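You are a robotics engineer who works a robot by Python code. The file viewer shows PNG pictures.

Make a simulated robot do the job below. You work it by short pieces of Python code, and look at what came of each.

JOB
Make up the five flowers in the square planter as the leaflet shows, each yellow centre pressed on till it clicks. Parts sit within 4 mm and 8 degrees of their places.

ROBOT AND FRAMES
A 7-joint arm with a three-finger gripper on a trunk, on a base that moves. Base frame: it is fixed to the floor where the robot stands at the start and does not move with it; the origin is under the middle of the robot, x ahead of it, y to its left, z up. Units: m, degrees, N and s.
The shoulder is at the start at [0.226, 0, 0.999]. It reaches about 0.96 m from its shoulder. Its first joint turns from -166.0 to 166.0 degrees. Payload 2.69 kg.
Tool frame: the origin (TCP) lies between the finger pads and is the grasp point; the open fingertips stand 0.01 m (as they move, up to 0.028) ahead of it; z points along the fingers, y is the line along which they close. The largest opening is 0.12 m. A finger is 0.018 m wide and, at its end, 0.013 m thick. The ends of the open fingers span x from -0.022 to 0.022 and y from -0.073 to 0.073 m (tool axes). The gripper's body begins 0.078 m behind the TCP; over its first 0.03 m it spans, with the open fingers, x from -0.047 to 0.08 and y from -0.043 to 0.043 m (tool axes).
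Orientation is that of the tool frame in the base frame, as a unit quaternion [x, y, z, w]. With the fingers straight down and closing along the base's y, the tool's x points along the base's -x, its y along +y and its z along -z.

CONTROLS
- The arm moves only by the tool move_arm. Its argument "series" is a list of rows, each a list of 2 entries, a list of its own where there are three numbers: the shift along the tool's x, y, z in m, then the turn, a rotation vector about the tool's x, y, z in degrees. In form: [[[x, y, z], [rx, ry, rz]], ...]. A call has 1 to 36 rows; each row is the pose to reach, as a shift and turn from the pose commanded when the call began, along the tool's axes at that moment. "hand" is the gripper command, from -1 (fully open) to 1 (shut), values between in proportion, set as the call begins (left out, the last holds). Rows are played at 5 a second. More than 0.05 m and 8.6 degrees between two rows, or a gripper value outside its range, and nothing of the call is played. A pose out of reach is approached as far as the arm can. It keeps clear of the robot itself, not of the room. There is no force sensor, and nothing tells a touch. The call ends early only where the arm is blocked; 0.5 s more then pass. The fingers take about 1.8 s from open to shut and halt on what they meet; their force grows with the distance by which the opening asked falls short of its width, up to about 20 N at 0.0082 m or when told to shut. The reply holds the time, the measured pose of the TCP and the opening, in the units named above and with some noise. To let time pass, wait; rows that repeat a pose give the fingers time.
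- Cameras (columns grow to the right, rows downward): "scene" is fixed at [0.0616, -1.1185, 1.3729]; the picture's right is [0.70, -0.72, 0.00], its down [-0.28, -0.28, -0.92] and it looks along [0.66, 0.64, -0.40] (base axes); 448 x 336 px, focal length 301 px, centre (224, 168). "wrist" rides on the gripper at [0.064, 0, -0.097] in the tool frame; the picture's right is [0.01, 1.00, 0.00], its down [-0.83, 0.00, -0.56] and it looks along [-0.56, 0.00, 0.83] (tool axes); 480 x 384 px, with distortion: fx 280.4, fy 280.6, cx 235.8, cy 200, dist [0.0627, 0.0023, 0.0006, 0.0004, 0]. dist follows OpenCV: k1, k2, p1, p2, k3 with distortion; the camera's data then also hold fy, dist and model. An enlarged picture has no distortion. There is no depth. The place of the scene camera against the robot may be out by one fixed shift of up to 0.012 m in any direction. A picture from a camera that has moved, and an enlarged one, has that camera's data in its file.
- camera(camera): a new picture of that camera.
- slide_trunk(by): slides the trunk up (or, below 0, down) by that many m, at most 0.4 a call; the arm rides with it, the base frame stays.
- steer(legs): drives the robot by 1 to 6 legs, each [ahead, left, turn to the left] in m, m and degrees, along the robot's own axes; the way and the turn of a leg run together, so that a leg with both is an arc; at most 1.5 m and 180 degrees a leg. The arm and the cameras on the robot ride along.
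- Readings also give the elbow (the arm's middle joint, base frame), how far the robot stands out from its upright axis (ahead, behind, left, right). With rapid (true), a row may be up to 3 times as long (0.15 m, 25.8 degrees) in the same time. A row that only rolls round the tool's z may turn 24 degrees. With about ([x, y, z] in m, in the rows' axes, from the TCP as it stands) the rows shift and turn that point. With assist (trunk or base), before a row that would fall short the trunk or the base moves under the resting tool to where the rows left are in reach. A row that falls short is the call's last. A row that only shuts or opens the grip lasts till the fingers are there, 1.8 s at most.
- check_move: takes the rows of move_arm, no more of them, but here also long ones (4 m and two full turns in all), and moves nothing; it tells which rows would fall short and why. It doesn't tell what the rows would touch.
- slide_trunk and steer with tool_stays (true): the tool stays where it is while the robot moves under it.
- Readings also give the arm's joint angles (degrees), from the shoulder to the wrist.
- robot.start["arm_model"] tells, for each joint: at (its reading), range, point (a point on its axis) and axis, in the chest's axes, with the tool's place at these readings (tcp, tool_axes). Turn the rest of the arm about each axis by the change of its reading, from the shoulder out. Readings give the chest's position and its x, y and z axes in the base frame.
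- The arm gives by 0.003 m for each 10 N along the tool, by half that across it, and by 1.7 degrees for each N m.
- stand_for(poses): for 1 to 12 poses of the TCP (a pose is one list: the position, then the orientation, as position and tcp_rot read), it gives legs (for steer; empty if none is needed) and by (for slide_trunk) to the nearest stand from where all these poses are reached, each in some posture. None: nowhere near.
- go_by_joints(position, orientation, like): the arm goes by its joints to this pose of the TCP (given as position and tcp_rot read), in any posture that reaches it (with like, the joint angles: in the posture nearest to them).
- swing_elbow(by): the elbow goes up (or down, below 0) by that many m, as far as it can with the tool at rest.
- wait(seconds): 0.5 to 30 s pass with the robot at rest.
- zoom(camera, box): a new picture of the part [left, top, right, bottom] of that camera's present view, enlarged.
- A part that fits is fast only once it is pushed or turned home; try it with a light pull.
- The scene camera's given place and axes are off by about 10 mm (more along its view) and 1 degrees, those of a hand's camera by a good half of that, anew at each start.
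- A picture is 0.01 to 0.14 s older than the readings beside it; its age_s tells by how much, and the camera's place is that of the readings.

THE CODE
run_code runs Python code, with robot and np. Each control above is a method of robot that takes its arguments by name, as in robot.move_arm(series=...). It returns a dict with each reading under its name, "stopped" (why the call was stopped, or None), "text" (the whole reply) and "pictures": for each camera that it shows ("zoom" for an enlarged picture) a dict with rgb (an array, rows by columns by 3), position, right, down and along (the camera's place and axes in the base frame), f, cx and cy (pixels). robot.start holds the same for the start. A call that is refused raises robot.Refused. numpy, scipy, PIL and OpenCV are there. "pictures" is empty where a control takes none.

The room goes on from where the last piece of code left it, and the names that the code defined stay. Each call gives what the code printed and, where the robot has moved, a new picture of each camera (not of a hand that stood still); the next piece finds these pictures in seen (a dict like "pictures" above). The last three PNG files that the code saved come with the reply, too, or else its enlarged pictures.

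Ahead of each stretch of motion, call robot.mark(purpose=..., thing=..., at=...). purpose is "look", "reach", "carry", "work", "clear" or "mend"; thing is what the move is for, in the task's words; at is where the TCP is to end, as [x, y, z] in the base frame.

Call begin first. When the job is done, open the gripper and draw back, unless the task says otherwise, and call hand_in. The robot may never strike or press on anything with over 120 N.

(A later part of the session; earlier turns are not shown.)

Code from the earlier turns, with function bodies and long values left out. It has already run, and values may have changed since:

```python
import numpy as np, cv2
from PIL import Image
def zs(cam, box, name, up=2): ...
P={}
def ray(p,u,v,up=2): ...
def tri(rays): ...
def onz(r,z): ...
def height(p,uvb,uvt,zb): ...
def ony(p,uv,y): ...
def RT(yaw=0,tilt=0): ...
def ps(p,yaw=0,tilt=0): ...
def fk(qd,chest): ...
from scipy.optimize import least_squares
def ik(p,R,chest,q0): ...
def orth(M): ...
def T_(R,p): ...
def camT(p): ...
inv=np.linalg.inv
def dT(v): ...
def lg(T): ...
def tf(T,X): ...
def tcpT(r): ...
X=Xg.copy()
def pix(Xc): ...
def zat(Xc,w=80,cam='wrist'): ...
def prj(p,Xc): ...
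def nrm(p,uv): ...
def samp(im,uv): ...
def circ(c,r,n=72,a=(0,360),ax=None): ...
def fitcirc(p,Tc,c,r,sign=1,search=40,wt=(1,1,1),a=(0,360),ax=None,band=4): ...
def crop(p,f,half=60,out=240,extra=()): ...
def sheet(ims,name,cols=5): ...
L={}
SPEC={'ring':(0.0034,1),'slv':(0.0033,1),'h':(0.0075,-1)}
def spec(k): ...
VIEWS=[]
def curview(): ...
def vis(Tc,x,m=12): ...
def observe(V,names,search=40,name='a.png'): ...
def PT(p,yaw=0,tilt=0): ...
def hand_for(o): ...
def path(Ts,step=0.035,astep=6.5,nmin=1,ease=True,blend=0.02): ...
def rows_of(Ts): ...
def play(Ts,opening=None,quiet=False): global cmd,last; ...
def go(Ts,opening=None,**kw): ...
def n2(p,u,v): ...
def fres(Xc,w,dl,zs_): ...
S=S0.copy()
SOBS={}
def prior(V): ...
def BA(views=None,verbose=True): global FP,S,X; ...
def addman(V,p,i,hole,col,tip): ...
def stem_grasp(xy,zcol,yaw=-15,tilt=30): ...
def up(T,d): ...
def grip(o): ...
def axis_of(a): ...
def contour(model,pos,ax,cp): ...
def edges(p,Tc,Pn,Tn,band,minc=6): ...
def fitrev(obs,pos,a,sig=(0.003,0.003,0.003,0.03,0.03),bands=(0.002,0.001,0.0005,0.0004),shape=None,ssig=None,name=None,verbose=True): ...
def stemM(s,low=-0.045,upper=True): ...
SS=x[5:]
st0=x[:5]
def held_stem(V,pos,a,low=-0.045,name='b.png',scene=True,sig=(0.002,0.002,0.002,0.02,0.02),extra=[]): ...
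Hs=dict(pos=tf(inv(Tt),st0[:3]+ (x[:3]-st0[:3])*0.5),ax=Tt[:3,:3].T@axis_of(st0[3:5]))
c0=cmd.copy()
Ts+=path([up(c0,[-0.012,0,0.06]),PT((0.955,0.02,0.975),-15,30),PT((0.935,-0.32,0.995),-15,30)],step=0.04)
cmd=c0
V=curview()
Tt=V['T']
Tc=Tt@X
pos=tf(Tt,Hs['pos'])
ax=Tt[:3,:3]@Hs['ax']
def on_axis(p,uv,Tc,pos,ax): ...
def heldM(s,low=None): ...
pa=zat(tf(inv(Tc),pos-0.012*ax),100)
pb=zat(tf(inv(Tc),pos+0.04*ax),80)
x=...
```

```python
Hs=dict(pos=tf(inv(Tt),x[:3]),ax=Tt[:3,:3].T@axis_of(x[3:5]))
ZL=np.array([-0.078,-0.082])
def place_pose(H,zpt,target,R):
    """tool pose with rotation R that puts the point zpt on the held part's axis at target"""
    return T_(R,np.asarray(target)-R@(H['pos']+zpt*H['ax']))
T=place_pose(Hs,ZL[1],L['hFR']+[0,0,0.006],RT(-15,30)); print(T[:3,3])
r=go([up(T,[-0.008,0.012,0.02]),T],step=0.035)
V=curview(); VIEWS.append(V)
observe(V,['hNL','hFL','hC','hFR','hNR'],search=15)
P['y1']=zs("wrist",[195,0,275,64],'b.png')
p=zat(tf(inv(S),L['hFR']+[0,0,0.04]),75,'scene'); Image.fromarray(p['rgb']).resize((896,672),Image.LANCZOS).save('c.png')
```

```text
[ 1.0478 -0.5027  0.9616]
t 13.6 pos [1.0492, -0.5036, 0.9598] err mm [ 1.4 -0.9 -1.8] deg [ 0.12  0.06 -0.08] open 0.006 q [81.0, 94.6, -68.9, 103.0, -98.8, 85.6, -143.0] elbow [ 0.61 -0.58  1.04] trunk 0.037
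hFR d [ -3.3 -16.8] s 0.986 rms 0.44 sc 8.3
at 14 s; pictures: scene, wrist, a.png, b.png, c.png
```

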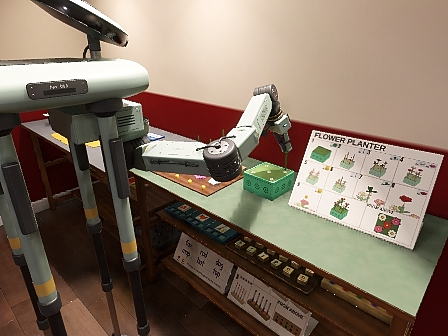

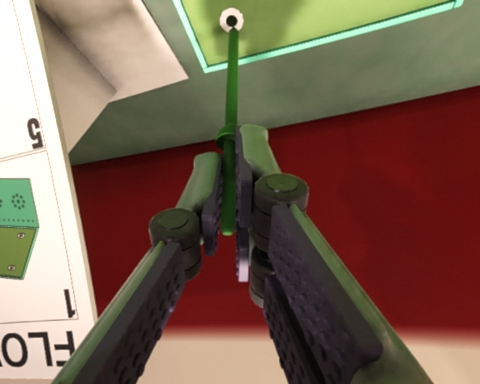

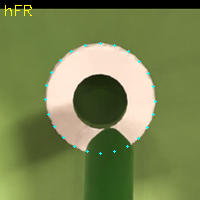

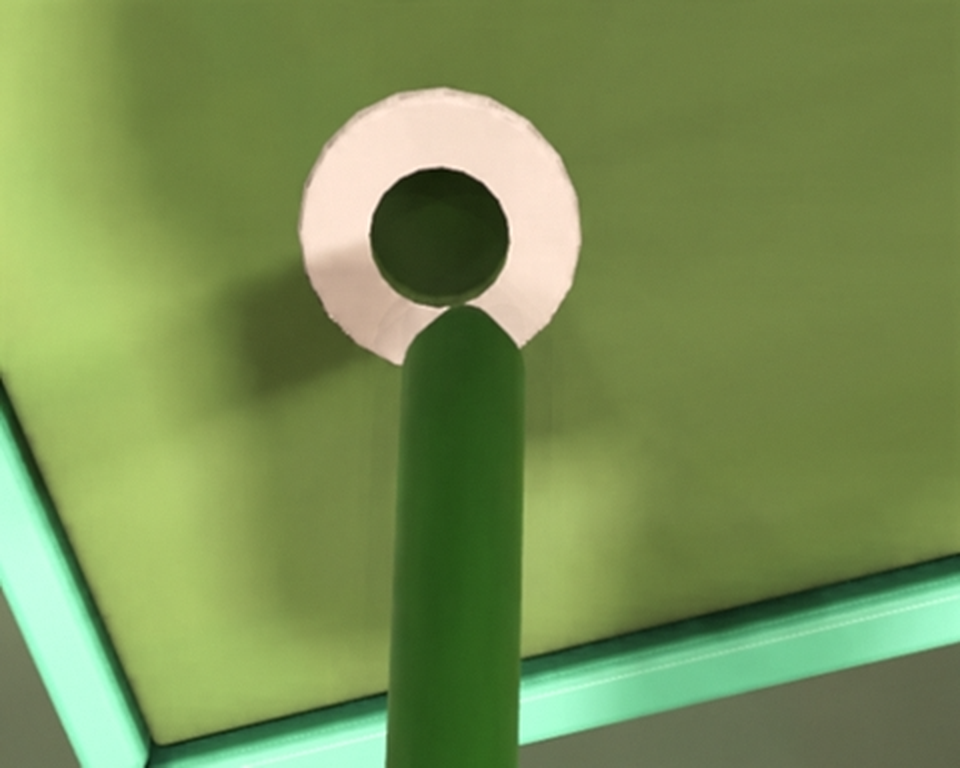

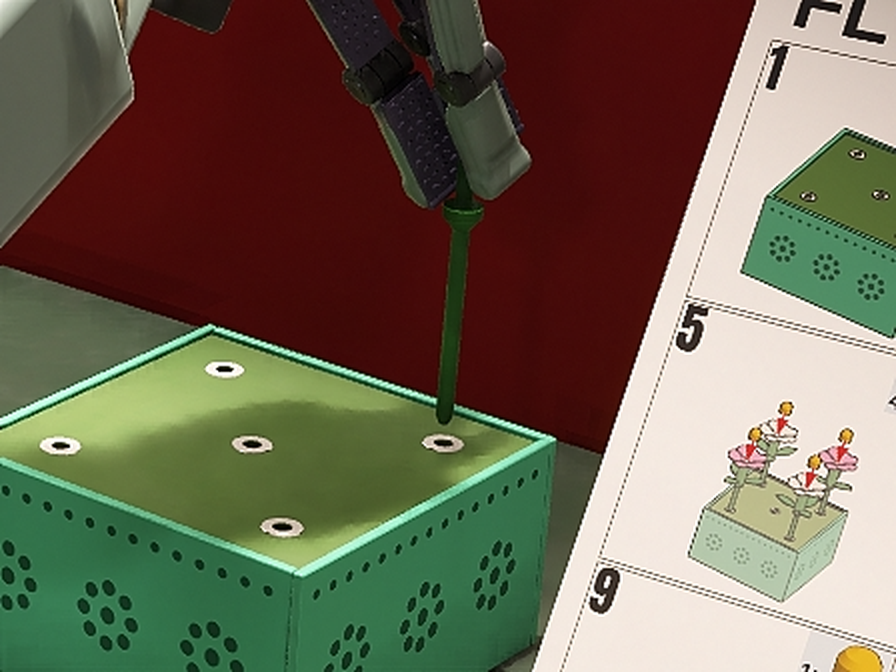

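```python
SPEC['h']=(0.0035,1)
V3=VIEWS[3]
for k in ['hNL','hFL','hC','hFR','hNR']:
    p,_=V3['pics'][k]; f=fitcirc(p,V3['T']@X,L[k],0.0035,1,search=6); print(k,f['d'].round(1),round(f['s'],3),round(f['rms'],2)); V3['obs'][k]=f['n']
observe(V,['hFR'],search=25)
BA(verbose=False); print('X',X[:3,3],'hFR',L['hFR'],'view-cmd',(V['T'][:3,3]-cmd[:3,3])*1000)
def fit_held(V,H,zl=ZL,scene=True,name='b.png',sig=(0.001,0.001,0.001,0.015,0.015)):
    Tt=V['T']; Tc=Tt@X; pos=tf(Tt,H['pos']); ax=Tt[:3,:3]@H['ax']
    obs=[(zat(tf(inv(Tc),pos+z*ax),w),Tc,heldM(zl)) for z,w in((max(zl[0],-0.11)+0.008,80),(-0.012,100),(0.04,80))]
    if scene:
        p=zat(tf(inv(S),pos+zl[0]/2*ax),75,'scene'); p['sig']=0.3
        obs.append((p,S,[('cyl',SS[0],zl[0]+0.002,-0.016,24),('arc',0.001,zl[1],-20,20,2)]))
    x=fitrev(obs,pos,ax[:2]/ax[2],sig=sig,name=name)
    return dict(pos=tf(inv(Tt),x[:3]),ax=Tt[:3,:3].T@axis_of(x[3:5])),x
H2,x=fit_held(V,Hs)
tip=x[:3]+ZL[1]*axis_of(x[3:5]); print('hole - tip mm',(L['hFR']-tip)*1000,'in tool',H2['pos']*1000)
```

```text
hNL [-0.2  1. ] 0.97 0.16
hFL [-0.1  0.8] 0.96 0.11
hC [-0.3  1. ] 0.965 0.13
hFR [-0.2  0.9] 0.941 0.13
hNR [-0.5  1.3] 0.961 0.14
hFR d [ -3.7 -14.9] s 0.981 rms 0.14 sc 11.8 
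X [ 0.0624  0.0032 -0.0934] hFR [ 1.0515 -0.504   0.8416] view-cmd [ 0.9095  0.0756 -1.3306]
 fit pos [1052.   -503.37  928.9 ] tilt deg [-0.47 -0.28] shape [] sd [0.09 0.03 0.06] n 128 med 0.43 out 0.10
hole - tip mm [-1.1772 -1.083  -5.3177] in tool [12.7359  0.1045 28.8612]
at 14 s; pictures: a.png, b.png
```

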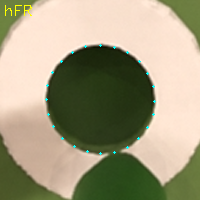

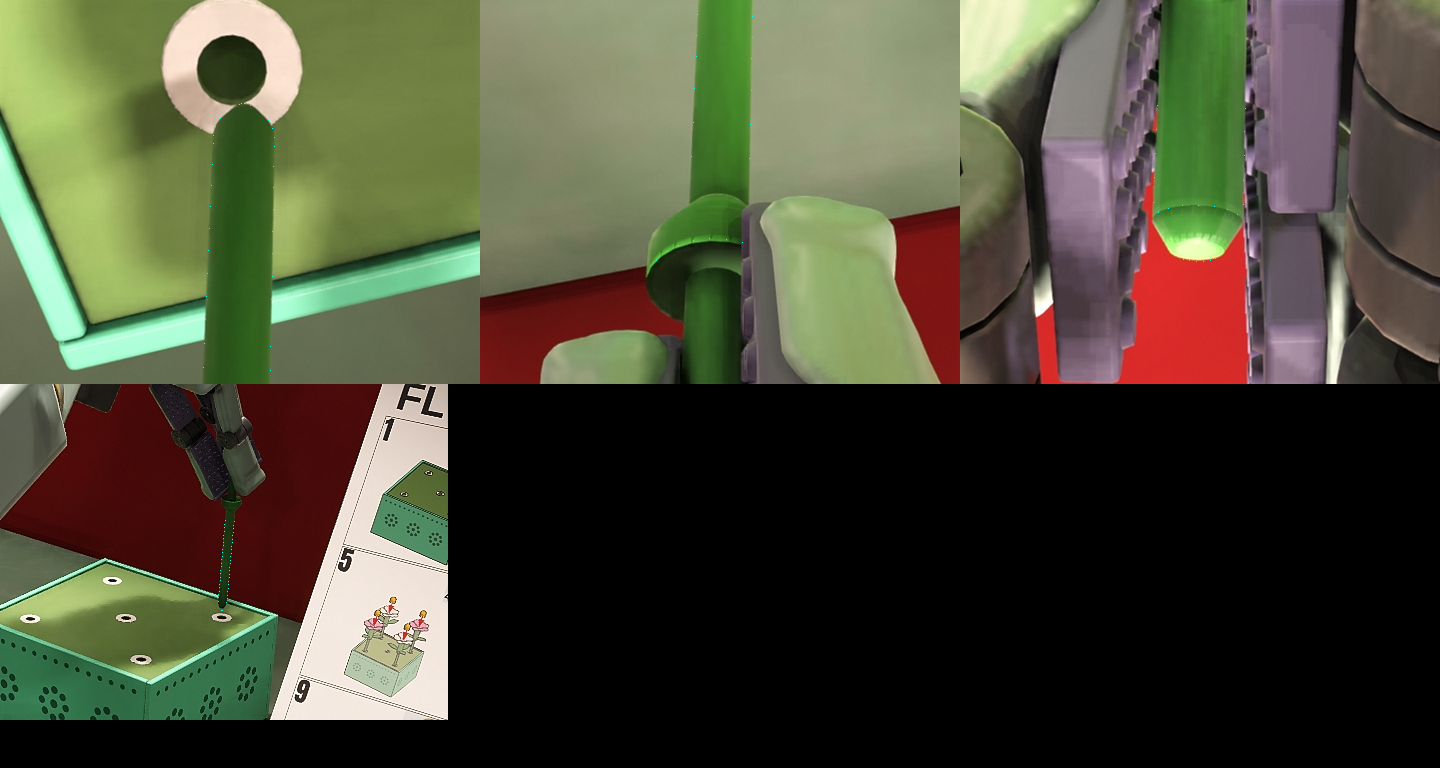

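```python
Vh=V
c0=up(cmd,[-0.0007,-0.00105,0])
r=play([up(c0,-d) for d in (0.001,0.004,0.008,0.014,0.021,0.027,0.030)])
V=curview()
def locate(V,names,search=20,name='a.png'):
    """pose of this view from known landmarks"""
    observe(V,names,search=search,name=name); pr=prior(V); ks=list(V['obs'])
    def f(d):
        q=tf(inv(pr@dT(d)@X),[L[k] for k in ks]); return np.r_[((q[:,:2]/q[:,2:]-[V['obs'][k] for k in ks])/0.0004).ravel(),d[:3]/0.0005,d[3:]/0.0012]
    V['T']=pr@dT(least_squares(f,np.zeros(6),x_scale=0.001).x) if ks else pr
    print('view-cmd',((V['T'][:3,3]-V['cmd'][:3,3])*1000).round(2))
def look(pw,ps_,w=100):
    Tc=prior(V)@X
    a=zat(tf(inv(Tc),pw),w)['rgb']; b=zat(tf(inv(S),ps_),75,'scene')['rgb']
    sheet([a,b],'c.png'); Image.open('c.png').resize((1440,576),Image.LANCZOS).save('c.png')
V['T']=prior(V)
H3,x=fit_held(V,H2,zl=np.array([-0.05,-0.2]),name=None)
print('collar above hole',(x[:3]-L['hFR'])*1000,'in tool',H3['pos']*1000)
look(L['hFR'],L['hFR']+[0,0,0.04],80)
```

```text
t 15.4 pos [1.0463, -0.5033, 0.9292] err mm [-0.8  0.5 -2.4] deg [ 0.12  0.06 -0.08] open 0.006 q [82.1, 92.3, -71.6, 105.1, -101.3, 83.5, -142.3] elbow [ 0.61 -0.58  1.02] trunk 0.037
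 fit pos [1050.59 -504.71  898.54] tilt deg [-0.1  -0.24] shape [] sd [0.14 0.04 0.12] n 142 med 0.28 out 0.08
collar above hole [-0.9096 -0.66   56.9574] in tool [12.6968  0.0478 29.1437]
at 15 s; pictures: scene, wrist, c.png
```

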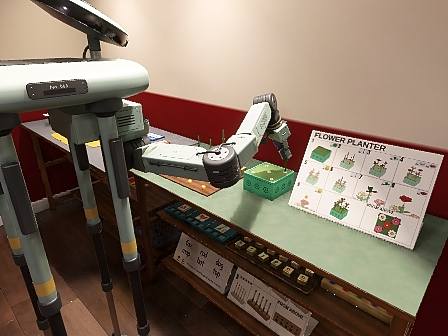

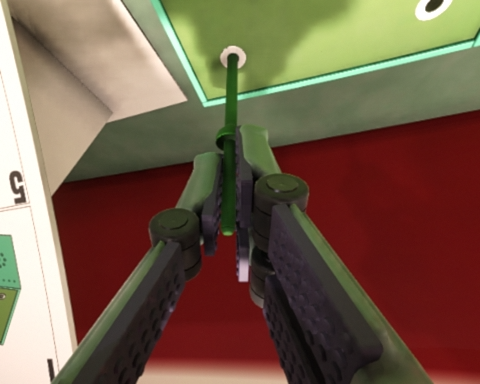

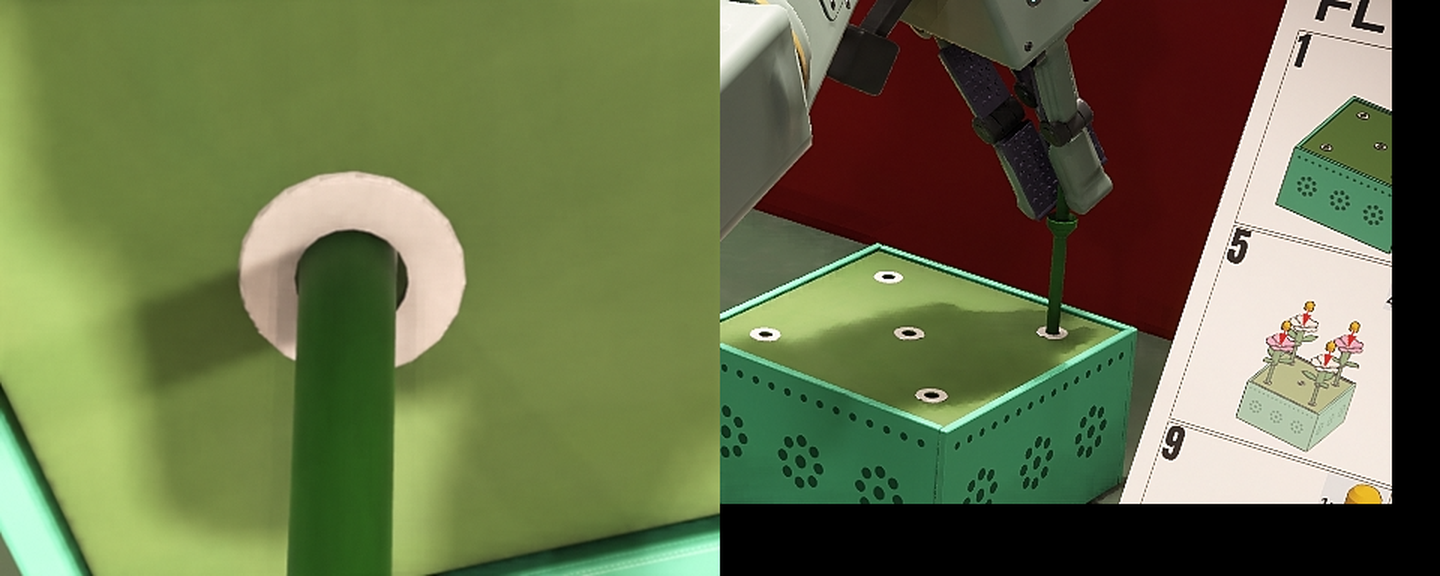

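```python
robot.mark(purpose="work",thing="first short stem, pushed home",at=[1.047,-0.504,0.925])
c0=up(cmd,[0.0003,0.0003,0])
r=play([up(c0,-d) for d in (0.003,0.0055,0.007)])
V=curview(); V['T']=prior(V)
H3,x=fit_held(V,H3,zl=np.array([-0.046,-0.2]),name=None,sig=(0.002,0.002,0.002,0.015,0.015))
print('collar above hole',(x[:3]-L['hFR'])*1000,'in tool',H3['pos']*1000)
def hole_in_tool(V,k):
    Tc=V['T']@X; p=zat(tf(inv(Tc),L[k])); f=fitcirc(p,Tc,L[k],0.007,-1,search=25,a=(60,270),wt=(0,0,1))
    d=Tc[:3,:3]@np.r_[f['n'],1]; o=Tc[:3,3]; t=((L[k]-o)[:2]@d[:2])/(d[:2]@d[:2]); print('hole seen at',((o+t*d-L[k])*1000).round(2),round(f['s'],3),round(f['rms'],2))
hole_in_tool(V,'hFR')
look(L['hFR'],L['hFR']+[0,0,0.04],80)
```

```text
t 16.4 pos [1.0473, -0.5024, 0.9239] err mm [-0.1  1.1 -0.7] deg [-0.13  0.09 -0.02] open 0.006 q [82.1, 92.0, -72.2, 105.6, -102.0, 83.1, -141.9] elbow [ 0.6  -0.58  1.02] trunk 0.037
 fit pos [1051.27 -503.56  892.29] tilt deg [-0.01  0.1 ] shape [] sd [0.13 0.04 0.12] n 147 med 0.19 out 0.06
collar above hole [-0.2303  0.4815 50.6982] in tool [12.569   0.013  29.3245]
hole seen at [-0.01 -0.03 -0.45] 0.981 0.32
at 16 s; pictures: scene, wrist, c.png
```

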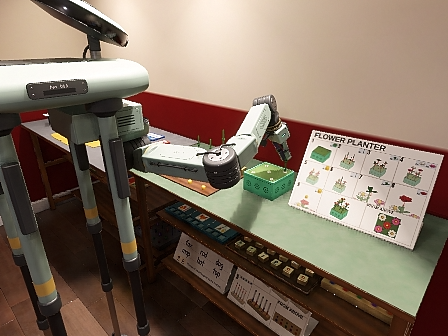

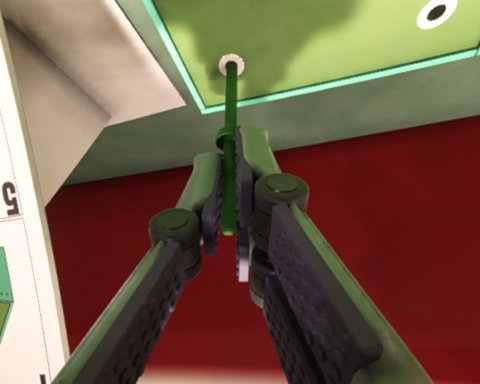

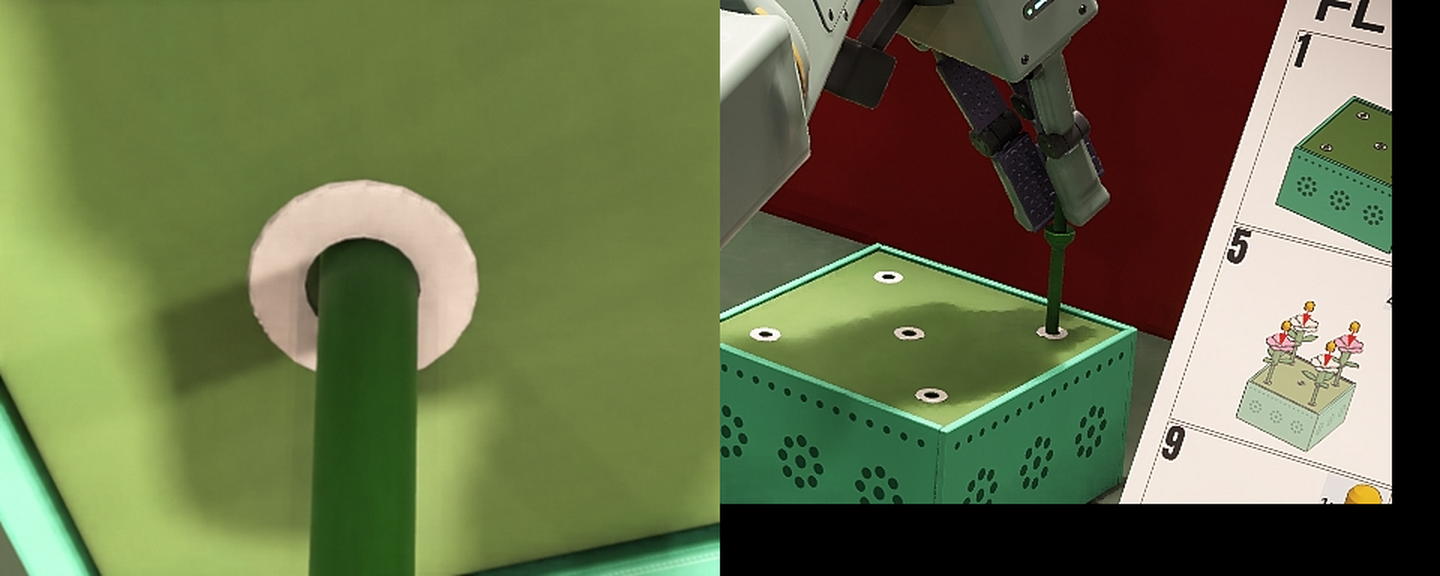

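```python
c0=up(cmd,[0,-0.0003,0])
r=play([up(c0,-d) for d in (0.0015,0.003)])
V=curview(); V['T']=prior(V)
H3,x=fit_held(V,H3,zl=np.array([-0.042,-0.2]),name=None,sig=(0.002,0.002,0.002,0.015,0.015))
print('collar above hole',(x[:3]-L['hFR'])*1000,'in tool',H3['pos']*1000)
hole_in_tool(V,'hFR')
```

```text
t 17.2 pos [1.0474, -0.503, 0.9197] err mm [-0.   0.8 -1.9] deg [-0.    0.19  0.  ] open 0.006 q [82.2, 91.7, -72.5, 105.7, -102.1, 82.9, -141.9] elbow [ 0.61 -0.58  1.02] trunk 0.037
 fit pos [1050.67 -504.11  888.62] tilt deg [ 0.19 -0.05] shape [] sd [0.12 0.04 0.12] n 154 med 0.32 out 0.08
collar above hole [-0.8316 -0.0687 47.0372] in tool [12.965   0.0316 28.9377]
hole seen at [-0.19 -0.61 -0.75] 0.981 0.35
at 17 s; pictures: scene, wrist, 165_zoom.png, 166_zoom.png, 167_zoom.png
```

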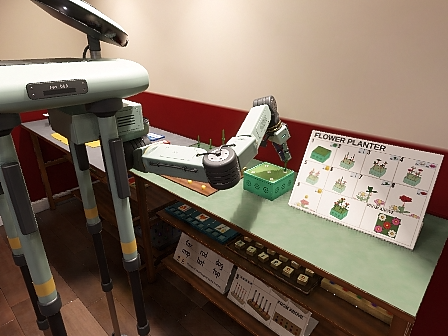

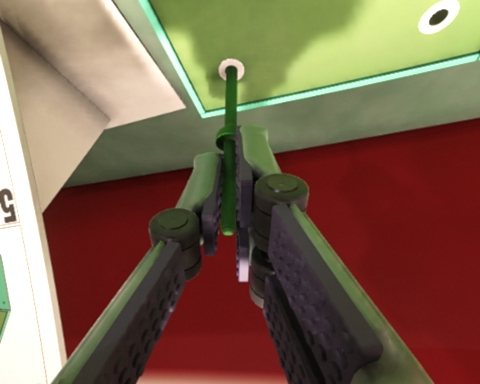

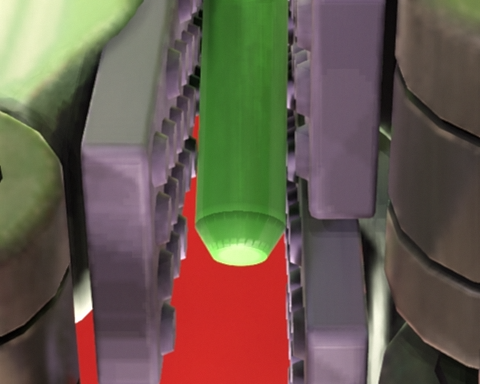

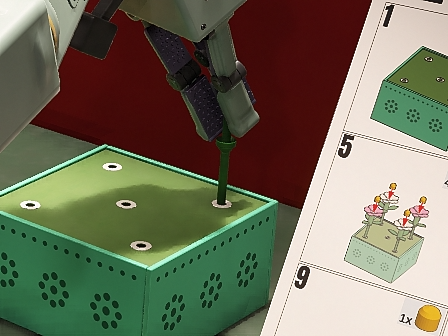

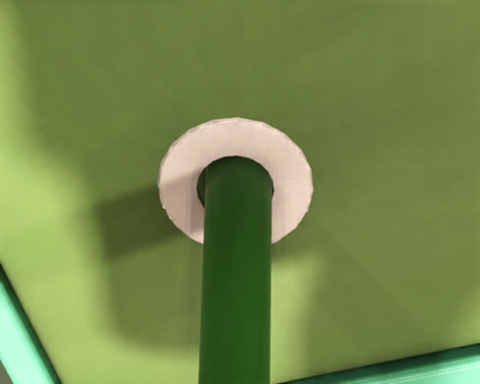

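```python
def zavg(box,n=4,cam='scene'):
    ps_=[robot.zoom(camera=cam,box=box)['pictures']['zoom'] for i in range(n)]
    p=dict(ps_[0]); p['rgb']=np.mean([q['rgb'].astype(float) for q in ps_],0).astype(np.uint8); return p
P['l3']=zavg([365,152,409,185]); im=(255*(P['l3']['rgb']/255.)**0.6).astype(np.uint8)
Image.fromarray(im).resize((1344,1008),Image.BICUBIC).save('a.png')
P['l10']=zavg([318,194,362,227]); im=(255*(P['l10']['rgb']/255.)**0.7).astype(np.uint8)
Image.fromarray(im).resize((1344,1008),Image.BICUBIC).save('b.png')
```

```text
at 17 s; pictures: a.png, b.png
```

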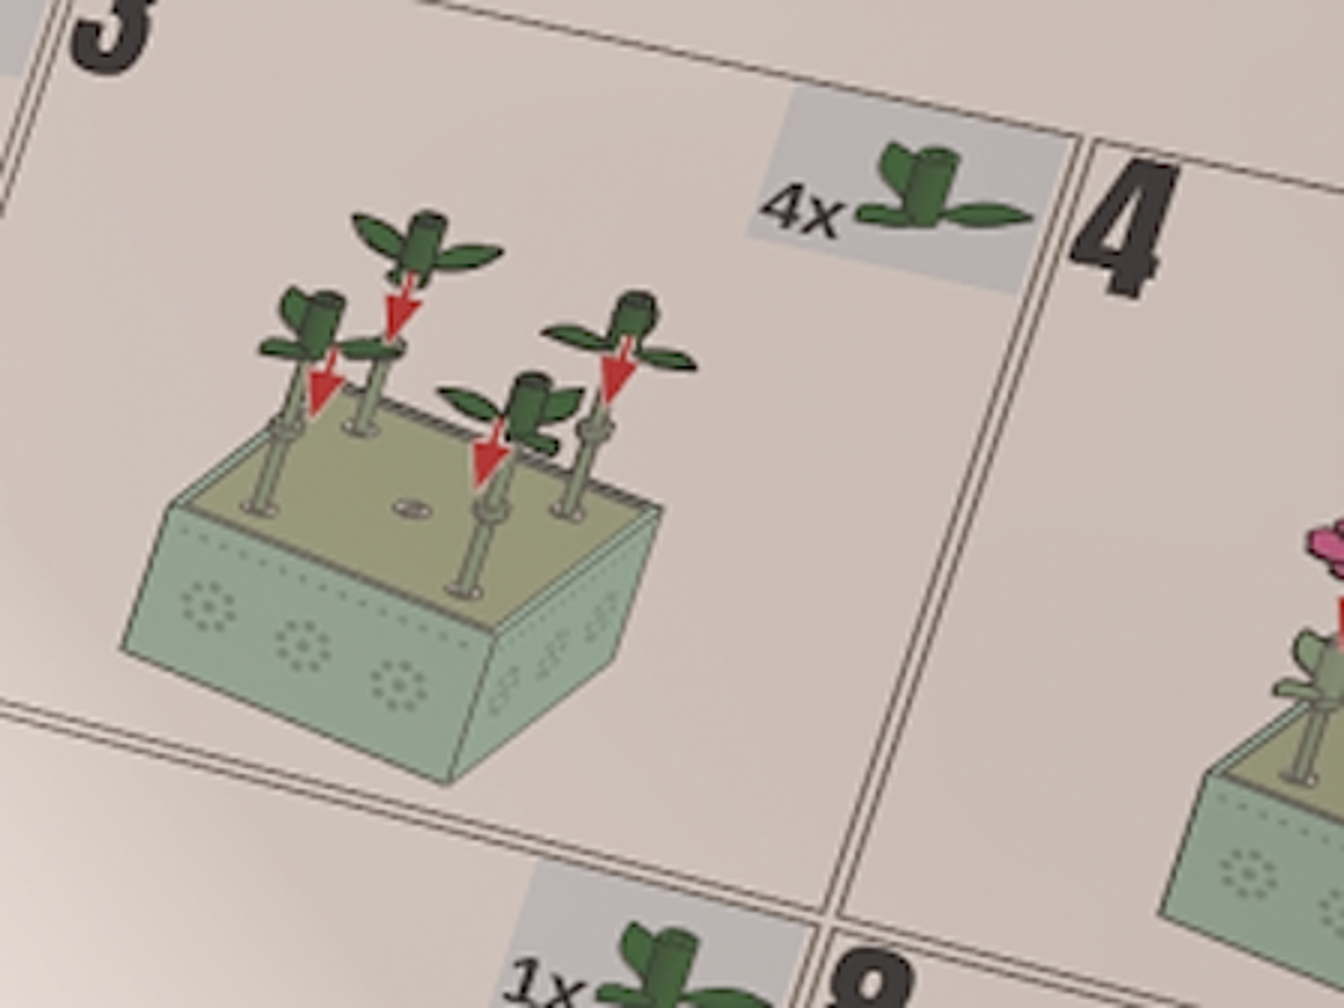

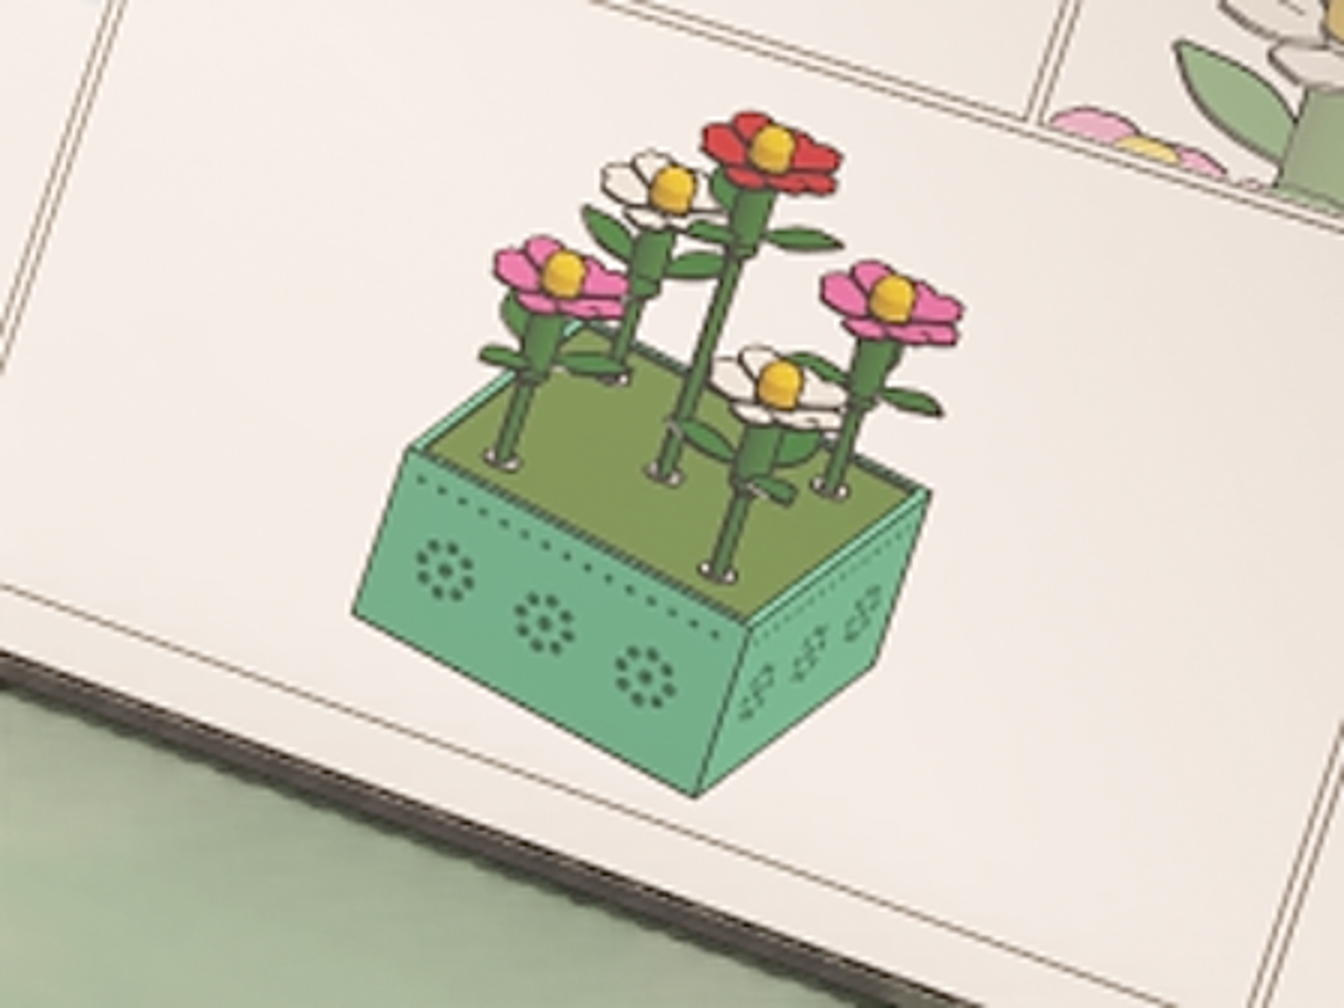

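```python
r=play([up(cmd,-d) for d in (0.0013,0.0025)])
V=curview(); V['T']=prior(V)
H3,x=fit_held(V,H3,zl=np.array([-0.04,-0.2]),name='a.png',sig=(0.002,0.002,0.002,0.015,0.015))
print('collar above hole',(x[:3]-L['hFR'])*1000,'in tool',H3['pos']*1000)
hole_in_tool(V,'hFR')
```

```text
t 17.8 pos [1.0468, -0.5028, 0.9192] err mm [-0.6  1.   0.1] deg [ 0.03  0.19 -0.11] open 0.006 q [82.2, 91.5, -72.7, 105.8, -102.3, 82.7, -141.9] elbow [ 0.6  -0.58  1.02] trunk 0.037
 fit pos [1050.91 -504.09  887.23] tilt deg [ 0.21 -0.09] shape [] sd [0.13 0.04 0.13] n 159 med 0.34 out 0.08
collar above hole [-0.5884 -0.0425 45.6448] in tool [12.9189  0.0318 28.9977]
hole seen at [-0.17 -0.54  0.18] 0.984 0.32
at 18 s; pictures: scene, wrist, a.png
```

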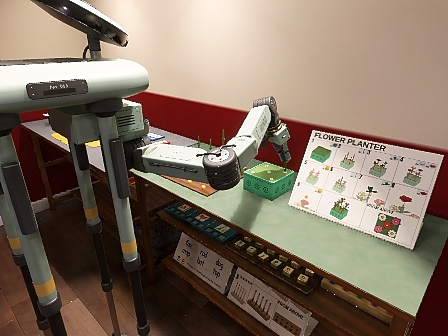

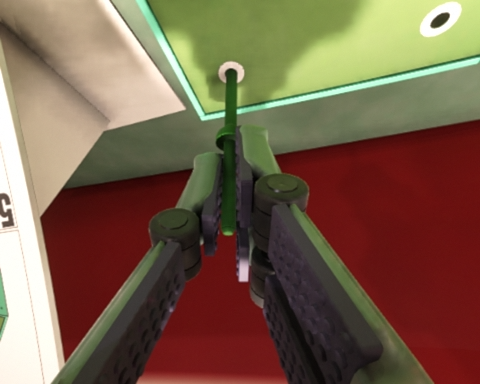

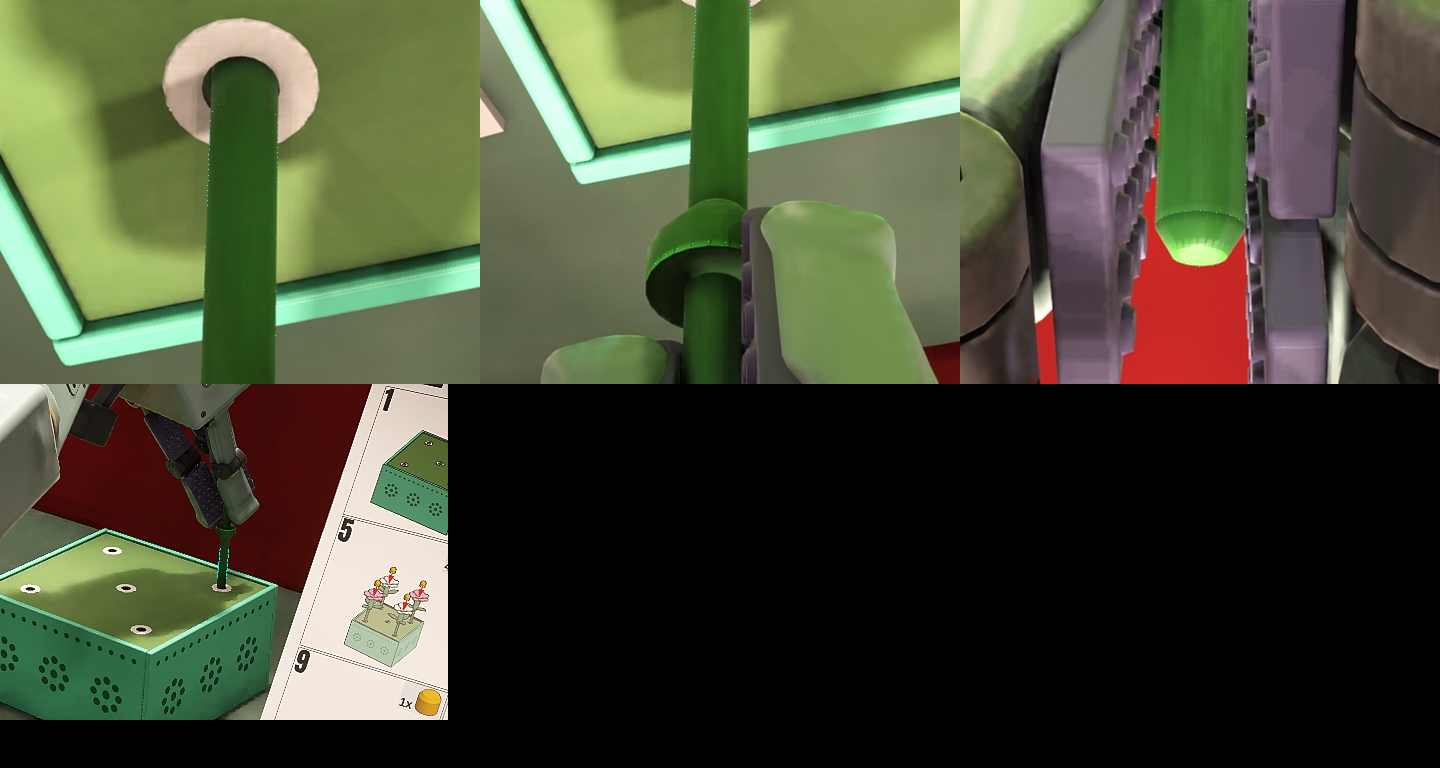

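```python
def shift_between(pa,pb,uv,half=(14,14),sr=14):
    u,v=int(round(uv[0])),int(round(uv[1])); k=8
    A=cv2.resize(pa['rgb'][v-half[1]:v+half[1]+1,u-half[0]:u+half[0]+1],None,fx=k,fy=k,interpolation=cv2.INTER_CUBIC)
    B=cv2.resize(pb['rgb'][v-half[1]-sr:v+half[1]+sr+1,u-half[0]-sr:u+half[0]+sr+1],None,fx=k,fy=k,interpolation=cv2.INTER_CUBIC)
    m=cv2.matchTemplate(B,A,cv2.TM_CCOEFF_NORMED); _,q,_,loc=cv2.minMaxLoc(m)
    return np.array(loc)/k-sr,q
def sshift(pa,pb,Xw,half=(14,14)):
    xc=tf(inv(S),Xw); uv=prj(pa,xc)[0]; d,q=shift_between(pa,pb,uv,half)
    ez=prj(pa,tf(inv(S),Xw+[0,0,0.001]))[0]-uv; er=prj(pa,tf(inv(S),Xw+0.001*S[:3,0]))[0]-uv
    s_=np.linalg.solve(np.c_[ez,er],d); return 'dz %.2f side %.2f q %.2f'%(s_[0],s_[1],q)
cpos=x[:3].copy(); sc=tf(inv(S),cpos)
pa=zat(sc,75,'scene')
r=play([up(cmd,-d) for d in (0.0013,0.0025)])
pb=zat(sc,75,'scene')
print('collar',sshift(pa,pb,cpos-[0,0,0.005],(10,8)),'finger',sshift(pa,pb,cpos+[0,-0.01,0.04]),'body',sshift(pa,pb,cpos+[-0.05,0,0.10]))
V=curview(); V['T']=prior(V)
H3,x=fit_held(V,H3,zl=np.array([-0.04,-0.2]),name=None,sig=(0.002,0.002,0.002,0.015,0.015))
print('collar above hole',(x[:3]-L['hFR'])*1000,'in tool',H3['pos']*1000)
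hole_in_tool(V,'hFR')
sheet([pa['rgb'],pb['rgb']],'a.png')
```

```text
t 18.3 pos [1.0464, -0.5029, 0.919] err mm [-1.   0.9  2.4] deg [ 0.03  0.19 -0.11] open 0.006 q [82.1, 90.6, -72.1, 105.9, -103.1, 83.5, -142.0] elbow [ 0.61 -0.59  1.01] trunk 0.037
collar dz -0.19 side -0.07 q 0.87 finger dz -0.36 side -0.05 q 0.95 body dz -0.59 side 0.04 q 0.91
 fit pos [1050.69 -504.17  886.29] tilt deg [ 0.15 -0.06] shape [] sd [0.13 0.04 0.13] n 159 med 0.32 out 0.08
collar above hole [-0.8131 -0.1214 44.7064] in tool [12.9125  0.03   28.9842]
hole seen at [-0.15 -0.48 -0.54] 0.981 0.33
at 18 s; pictures: scene, wrist, a.png
```

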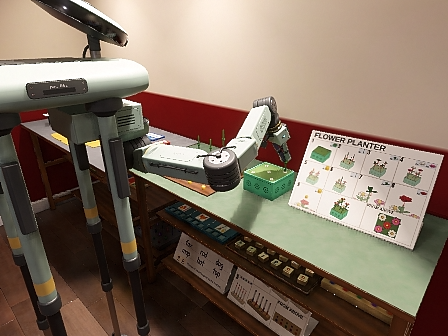

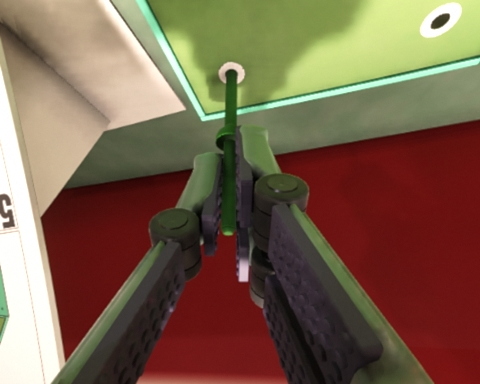

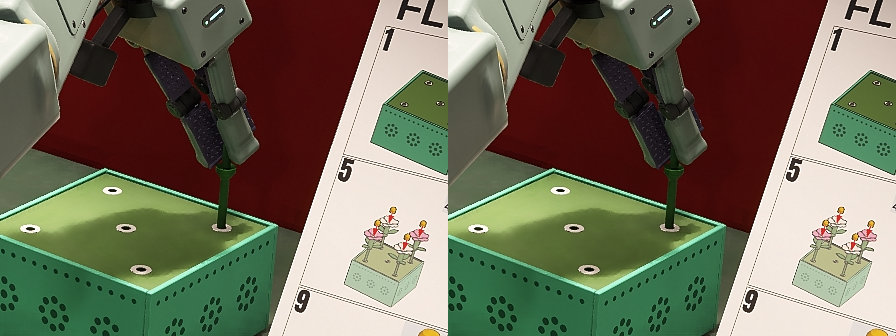

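```python
r=play([up(cmd,d) for d in (0.003,0.0055)])
pc=zat(sc,75,'scene')
print('collar',sshift(pa,pc,cpos-[0,0,0.005],(10,8)),'finger',sshift(pa,pc,cpos+[0,-0.01,0.04]),'body',sshift(pa,pc,cpos+[-0.05,0,0.10]))
```

```text
t 19.0 pos [1.0491, -0.5042, 0.9222] err mm [ 1.7 -0.4  0.1] deg [ 0.03  0.19 -0.11] open 0.006 q [81.8, 90.9, -71.9, 105.5, -102.7, 83.7, -142.1] elbow [ 0.61 -0.58  1.02] trunk 0.037
collar dz 2.96 side 0.27 q 0.96 finger dz 2.86 side 0.43 q 0.98 body dz 3.04 side 0.42 q 0.89
at 19 s; pictures: scene, wrist, 199_zoom.png
```

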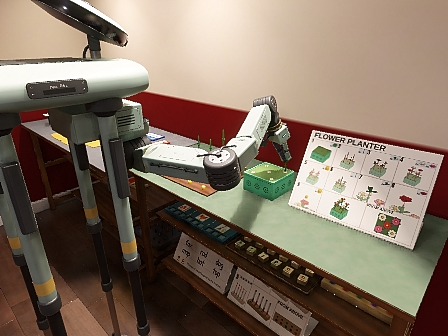

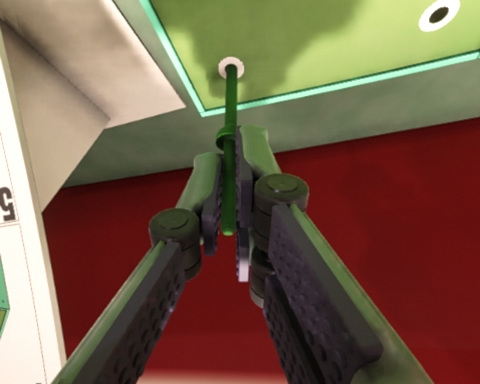

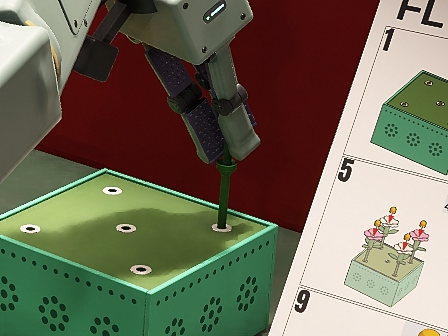

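```python
r=play([up(cmd,-0.002),up(cmd,-0.0035)])
def chain(*parts):
    """parts: lists of poses (taken as rows) or (poses, kwargs) for a path"""
    global cmd
    c0=cmd.copy(); out=[]
    try:
        for p in parts:
            out+= path(p[0],**p[1]) if isinstance(p,tuple) else list(p)
            cmd=out[-1]
    finally: cmd=c0
    return out
def back(T,d): return T@dT(np.r_[0,0,-d,0,0,0])
robot.mark(purpose="clear",thing="first short stem",at=[1.02,-0.495,0.965])
r=play([up(cmd,0.0008)],0.03)
G=stem_grasp(L['col1'][:2],0.854)
robot.mark(purpose="reach",thing="second short stem",at=G[:3,3].tolist())
Ts=chain(([back(cmd,0.05),PT((0.965,-0.36,0.985),-15,30),PT((0.955,-0.08,0.965),-15,30),up(back(G,0.045),[-0.012,0,0]),back(G,0.012)],dict(step=0.04)),[back(G,0.004),G])
print(len(Ts)); r=play(Ts)
def stem_check(i,pos=None,name='b.png'):
    V=curview(); Tt=prior(V); Tc=Tt@X; pos=L[f'col{i}'] if pos is None else pos
    pa=zat(tf(inv(Tc),pos+[0,0,-0.015]),120); pb=zat(tf(inv(Tc),pos+[0,0,0.024]),140)
    x=fitrev([(pa,Tc,stemM(SS)),(pb,Tc,stemM(SS))],pos,[0,0],sig=(0.002,0.002,0.002,0.01,0.01),bands=(0.003,0.002,0.001,0.0005,0.0004),name=name)
    q=tf(inv(Tt),x[:3]+0.024*axis_of(x[3:5])); print('crossing in tool',q*1000)
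    return dict(pos=tf(inv(Tt),x[:3]),ax=Tt[:3,:3].T@axis_of(x[3:5])),q
Hs,q=stem_check(1)
p=zat(sc,75,'scene'); print('planted collar vs bottomed',sshift(pb,p,cpos-[0,0,0.006],(10,7))); Image.fromarray(p['rgb']).save('a.png')
```

```text
t 19.7 pos [1.0478, -0.5028, 0.9183] err mm [ 0.4  1.  -0.3] deg [ 0.03  0.19 -0.11] open 0.006 q [81.9, 90.7, -72.2, 105.7, -103.0, 83.5, -142.0] elbow [ 0.61 -0.58  1.01] trunk 0.037
t 20.4 pos [1.0478, -0.5027, 0.9183] err mm [ 0.4  1.1 -1.1] deg [ 0.03  0.19 -0.11] open 0.0299 q [82.0, 90.7, -72.2, 105.7, -103.0, 83.4, -142.0] elbow [ 0.61 -0.58  1.01] trunk 0.037
19
t 24.7 pos [1.0064, -0.0039, 0.8858] err mm [ 0.5  1.7 -0.3] deg [ 0.03  0.19 -0.11] open 0.0299 q [22.9, 107.2, -87.6, 112.7, -102.1, 93.3, -75.2] elbow [ 0.86 -0.33  1.11] trunk 0.037
 fit pos [1010.93   -7.26  853.34] tilt deg [-0.01  0.  ] shape [] sd [0.2  0.06 0.18] n 122 med 0.11 out 0.02
crossing in tool [-0.5558 -0.8728  9.7246]
planted collar vs bottomed dz -3.34 side 1.04 q 0.61
at 25 s; pictures: scene, wrist, b.png, a.png
```

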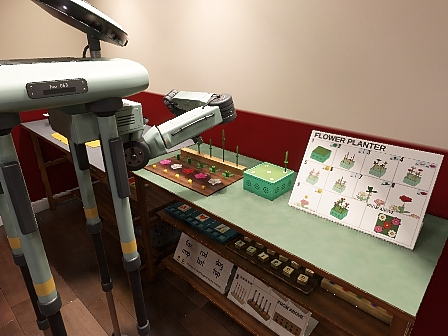

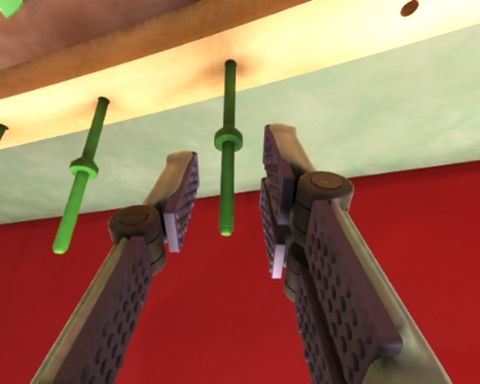

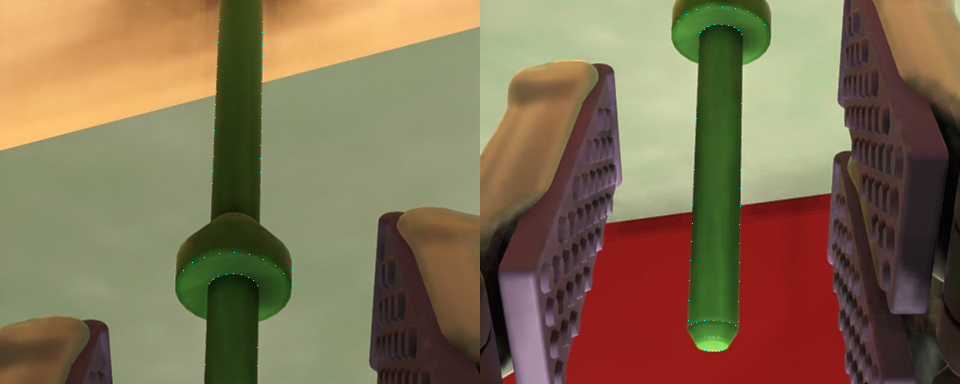

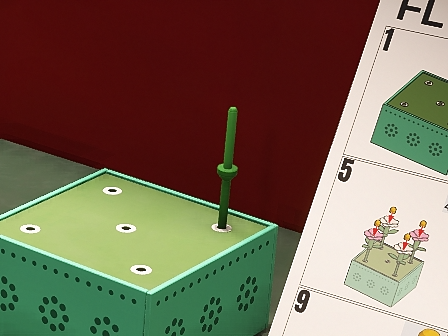

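```python
def plantedM(s):
    h=s[0]
    return [('cyl',SS[0],0.006,h-0.016,14),('arc',SS[1]-0.0003,h,-60,60,9),('cyl',SS[1],h-0.0028,h-0.0008,3),('cyl',SS[0],h+0.008,h+SS[2]-0.001,14),('arc',0.0016,h+SS[3],150,210,5)]
def planted(k,h=0.0453,name=None):
    p=zat(tf(inv(S),L[k]+[0,0,h]),75,'scene'); p['sig']=0.3
    return fitrev([(p,S,plantedM)],L[k],[0,0],sig=(0.0004,0.0004,0.00001,0.02,0.02),shape=[h],ssig=[0.003],name=name)
planted('hFR')
def take_stem(q):
    T=cmd@dT(np.r_[0,q[1]*0.95,0,0,0,0])
    play([T,T] if abs(q[1])>0.0004 else [cmd.copy()],0.0)
    Hs['pos'][1]=0.0; Hs['ax'][1]=0.0
def carry_stem(k,vias,zl=ZL,R=None,bias=(0,0,0),hov=0.006):
    R=RT(-15,30) if R is None else R
    T=place_pose(Hs,zl[1],L[k]+[0,0,hov]+bias,R)
    Ts=chain([up(cmd,d) for d in (0.004,0.013,0.026,0.04)],([up(cmd,[-0.012,0,0.06])]+vias+[up(T,[-0.01,0.02,0.024]),up(T,0.008)],dict(step=0.04)),[up(T,0.002),T])
    print(len(Ts)); return play(Ts)
def align_stem(k,zl=ZL):
    V=curview(); VIEWS.append(V)
    observe(V,[k],search=25,name=None)
    BA(verbose=False); print('X',X[:3,3],k,L[k],'view-cmd',(V['T'][:3,3]-cmd[:3,3])*1000)
    H2,x=fit_held(V,Hs,zl=zl)
    tip=x[:3]+zl[1]*axis_of(x[3:5]); d=L[k]-tip; print('hole - tip mm',d*1000,'in tool',H2['pos']*1000)
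    return V,H2,x,d
take_stem(q)
robot.mark(purpose="carry",thing="second short stem",at=[1.047,-0.409,0.918])
r=carry_stem('hFL',[PT((0.962,-0.07,0.975),-15,30),PT((0.975,-0.27,0.995),-15,30)],bias=np.array([-0.0005,-0.0005,0.001]))
V,H2,x,d=align_stem('hFL')
```

```text
fit pos [1051.6  -504.27  841.59] tilt deg [-0.6  -0.75] shape [44.8] sd [0.4  0.26 0.01] n 76 med 0.50 out 0.00
t 25.8 pos [1.0064, -0.004, 0.8857] err mm [ 0.7  2.4 -0.4] deg [ 0.03  0.19 -0.11] open 0.006 q [22.9, 107.2, -87.6, 112.7, -102.1, 93.3, -75.2] elbow [ 0.86 -0.33  1.11] trunk 0.037
19
t 30.0 pos [1.0445, -0.4081, 0.9623] err mm [-0.1  1.  -0.4] deg [ 0.03  0.19 -0.11] open 0.006 q [74.7, 94.6, -67.6, 111.6, -101.0, 90.6, -129.2] elbow [ 0.65 -0.57  1.04] trunk 0.037
hFL d [16.6 10.4] s 0.970 rms 0.14 sc 10.4 
X [ 0.0624  0.0032 -0.0934] hFL [ 1.0507 -0.41    0.8416] view-cmd [ 0.4781  0.761  -0.7448]
 fit pos [1049.35 -409.53  930.35] tilt deg [-0.08 -0.02] shape [] sd [0.08 0.03 0.05] n 128 med 0.26 out 0.05
hole - tip mm [ 1.2735 -0.5177 -6.7906] in tool [11.913  -0.0166 29.6207]
at 30 s; pictures: scene, wrist, b.png
```

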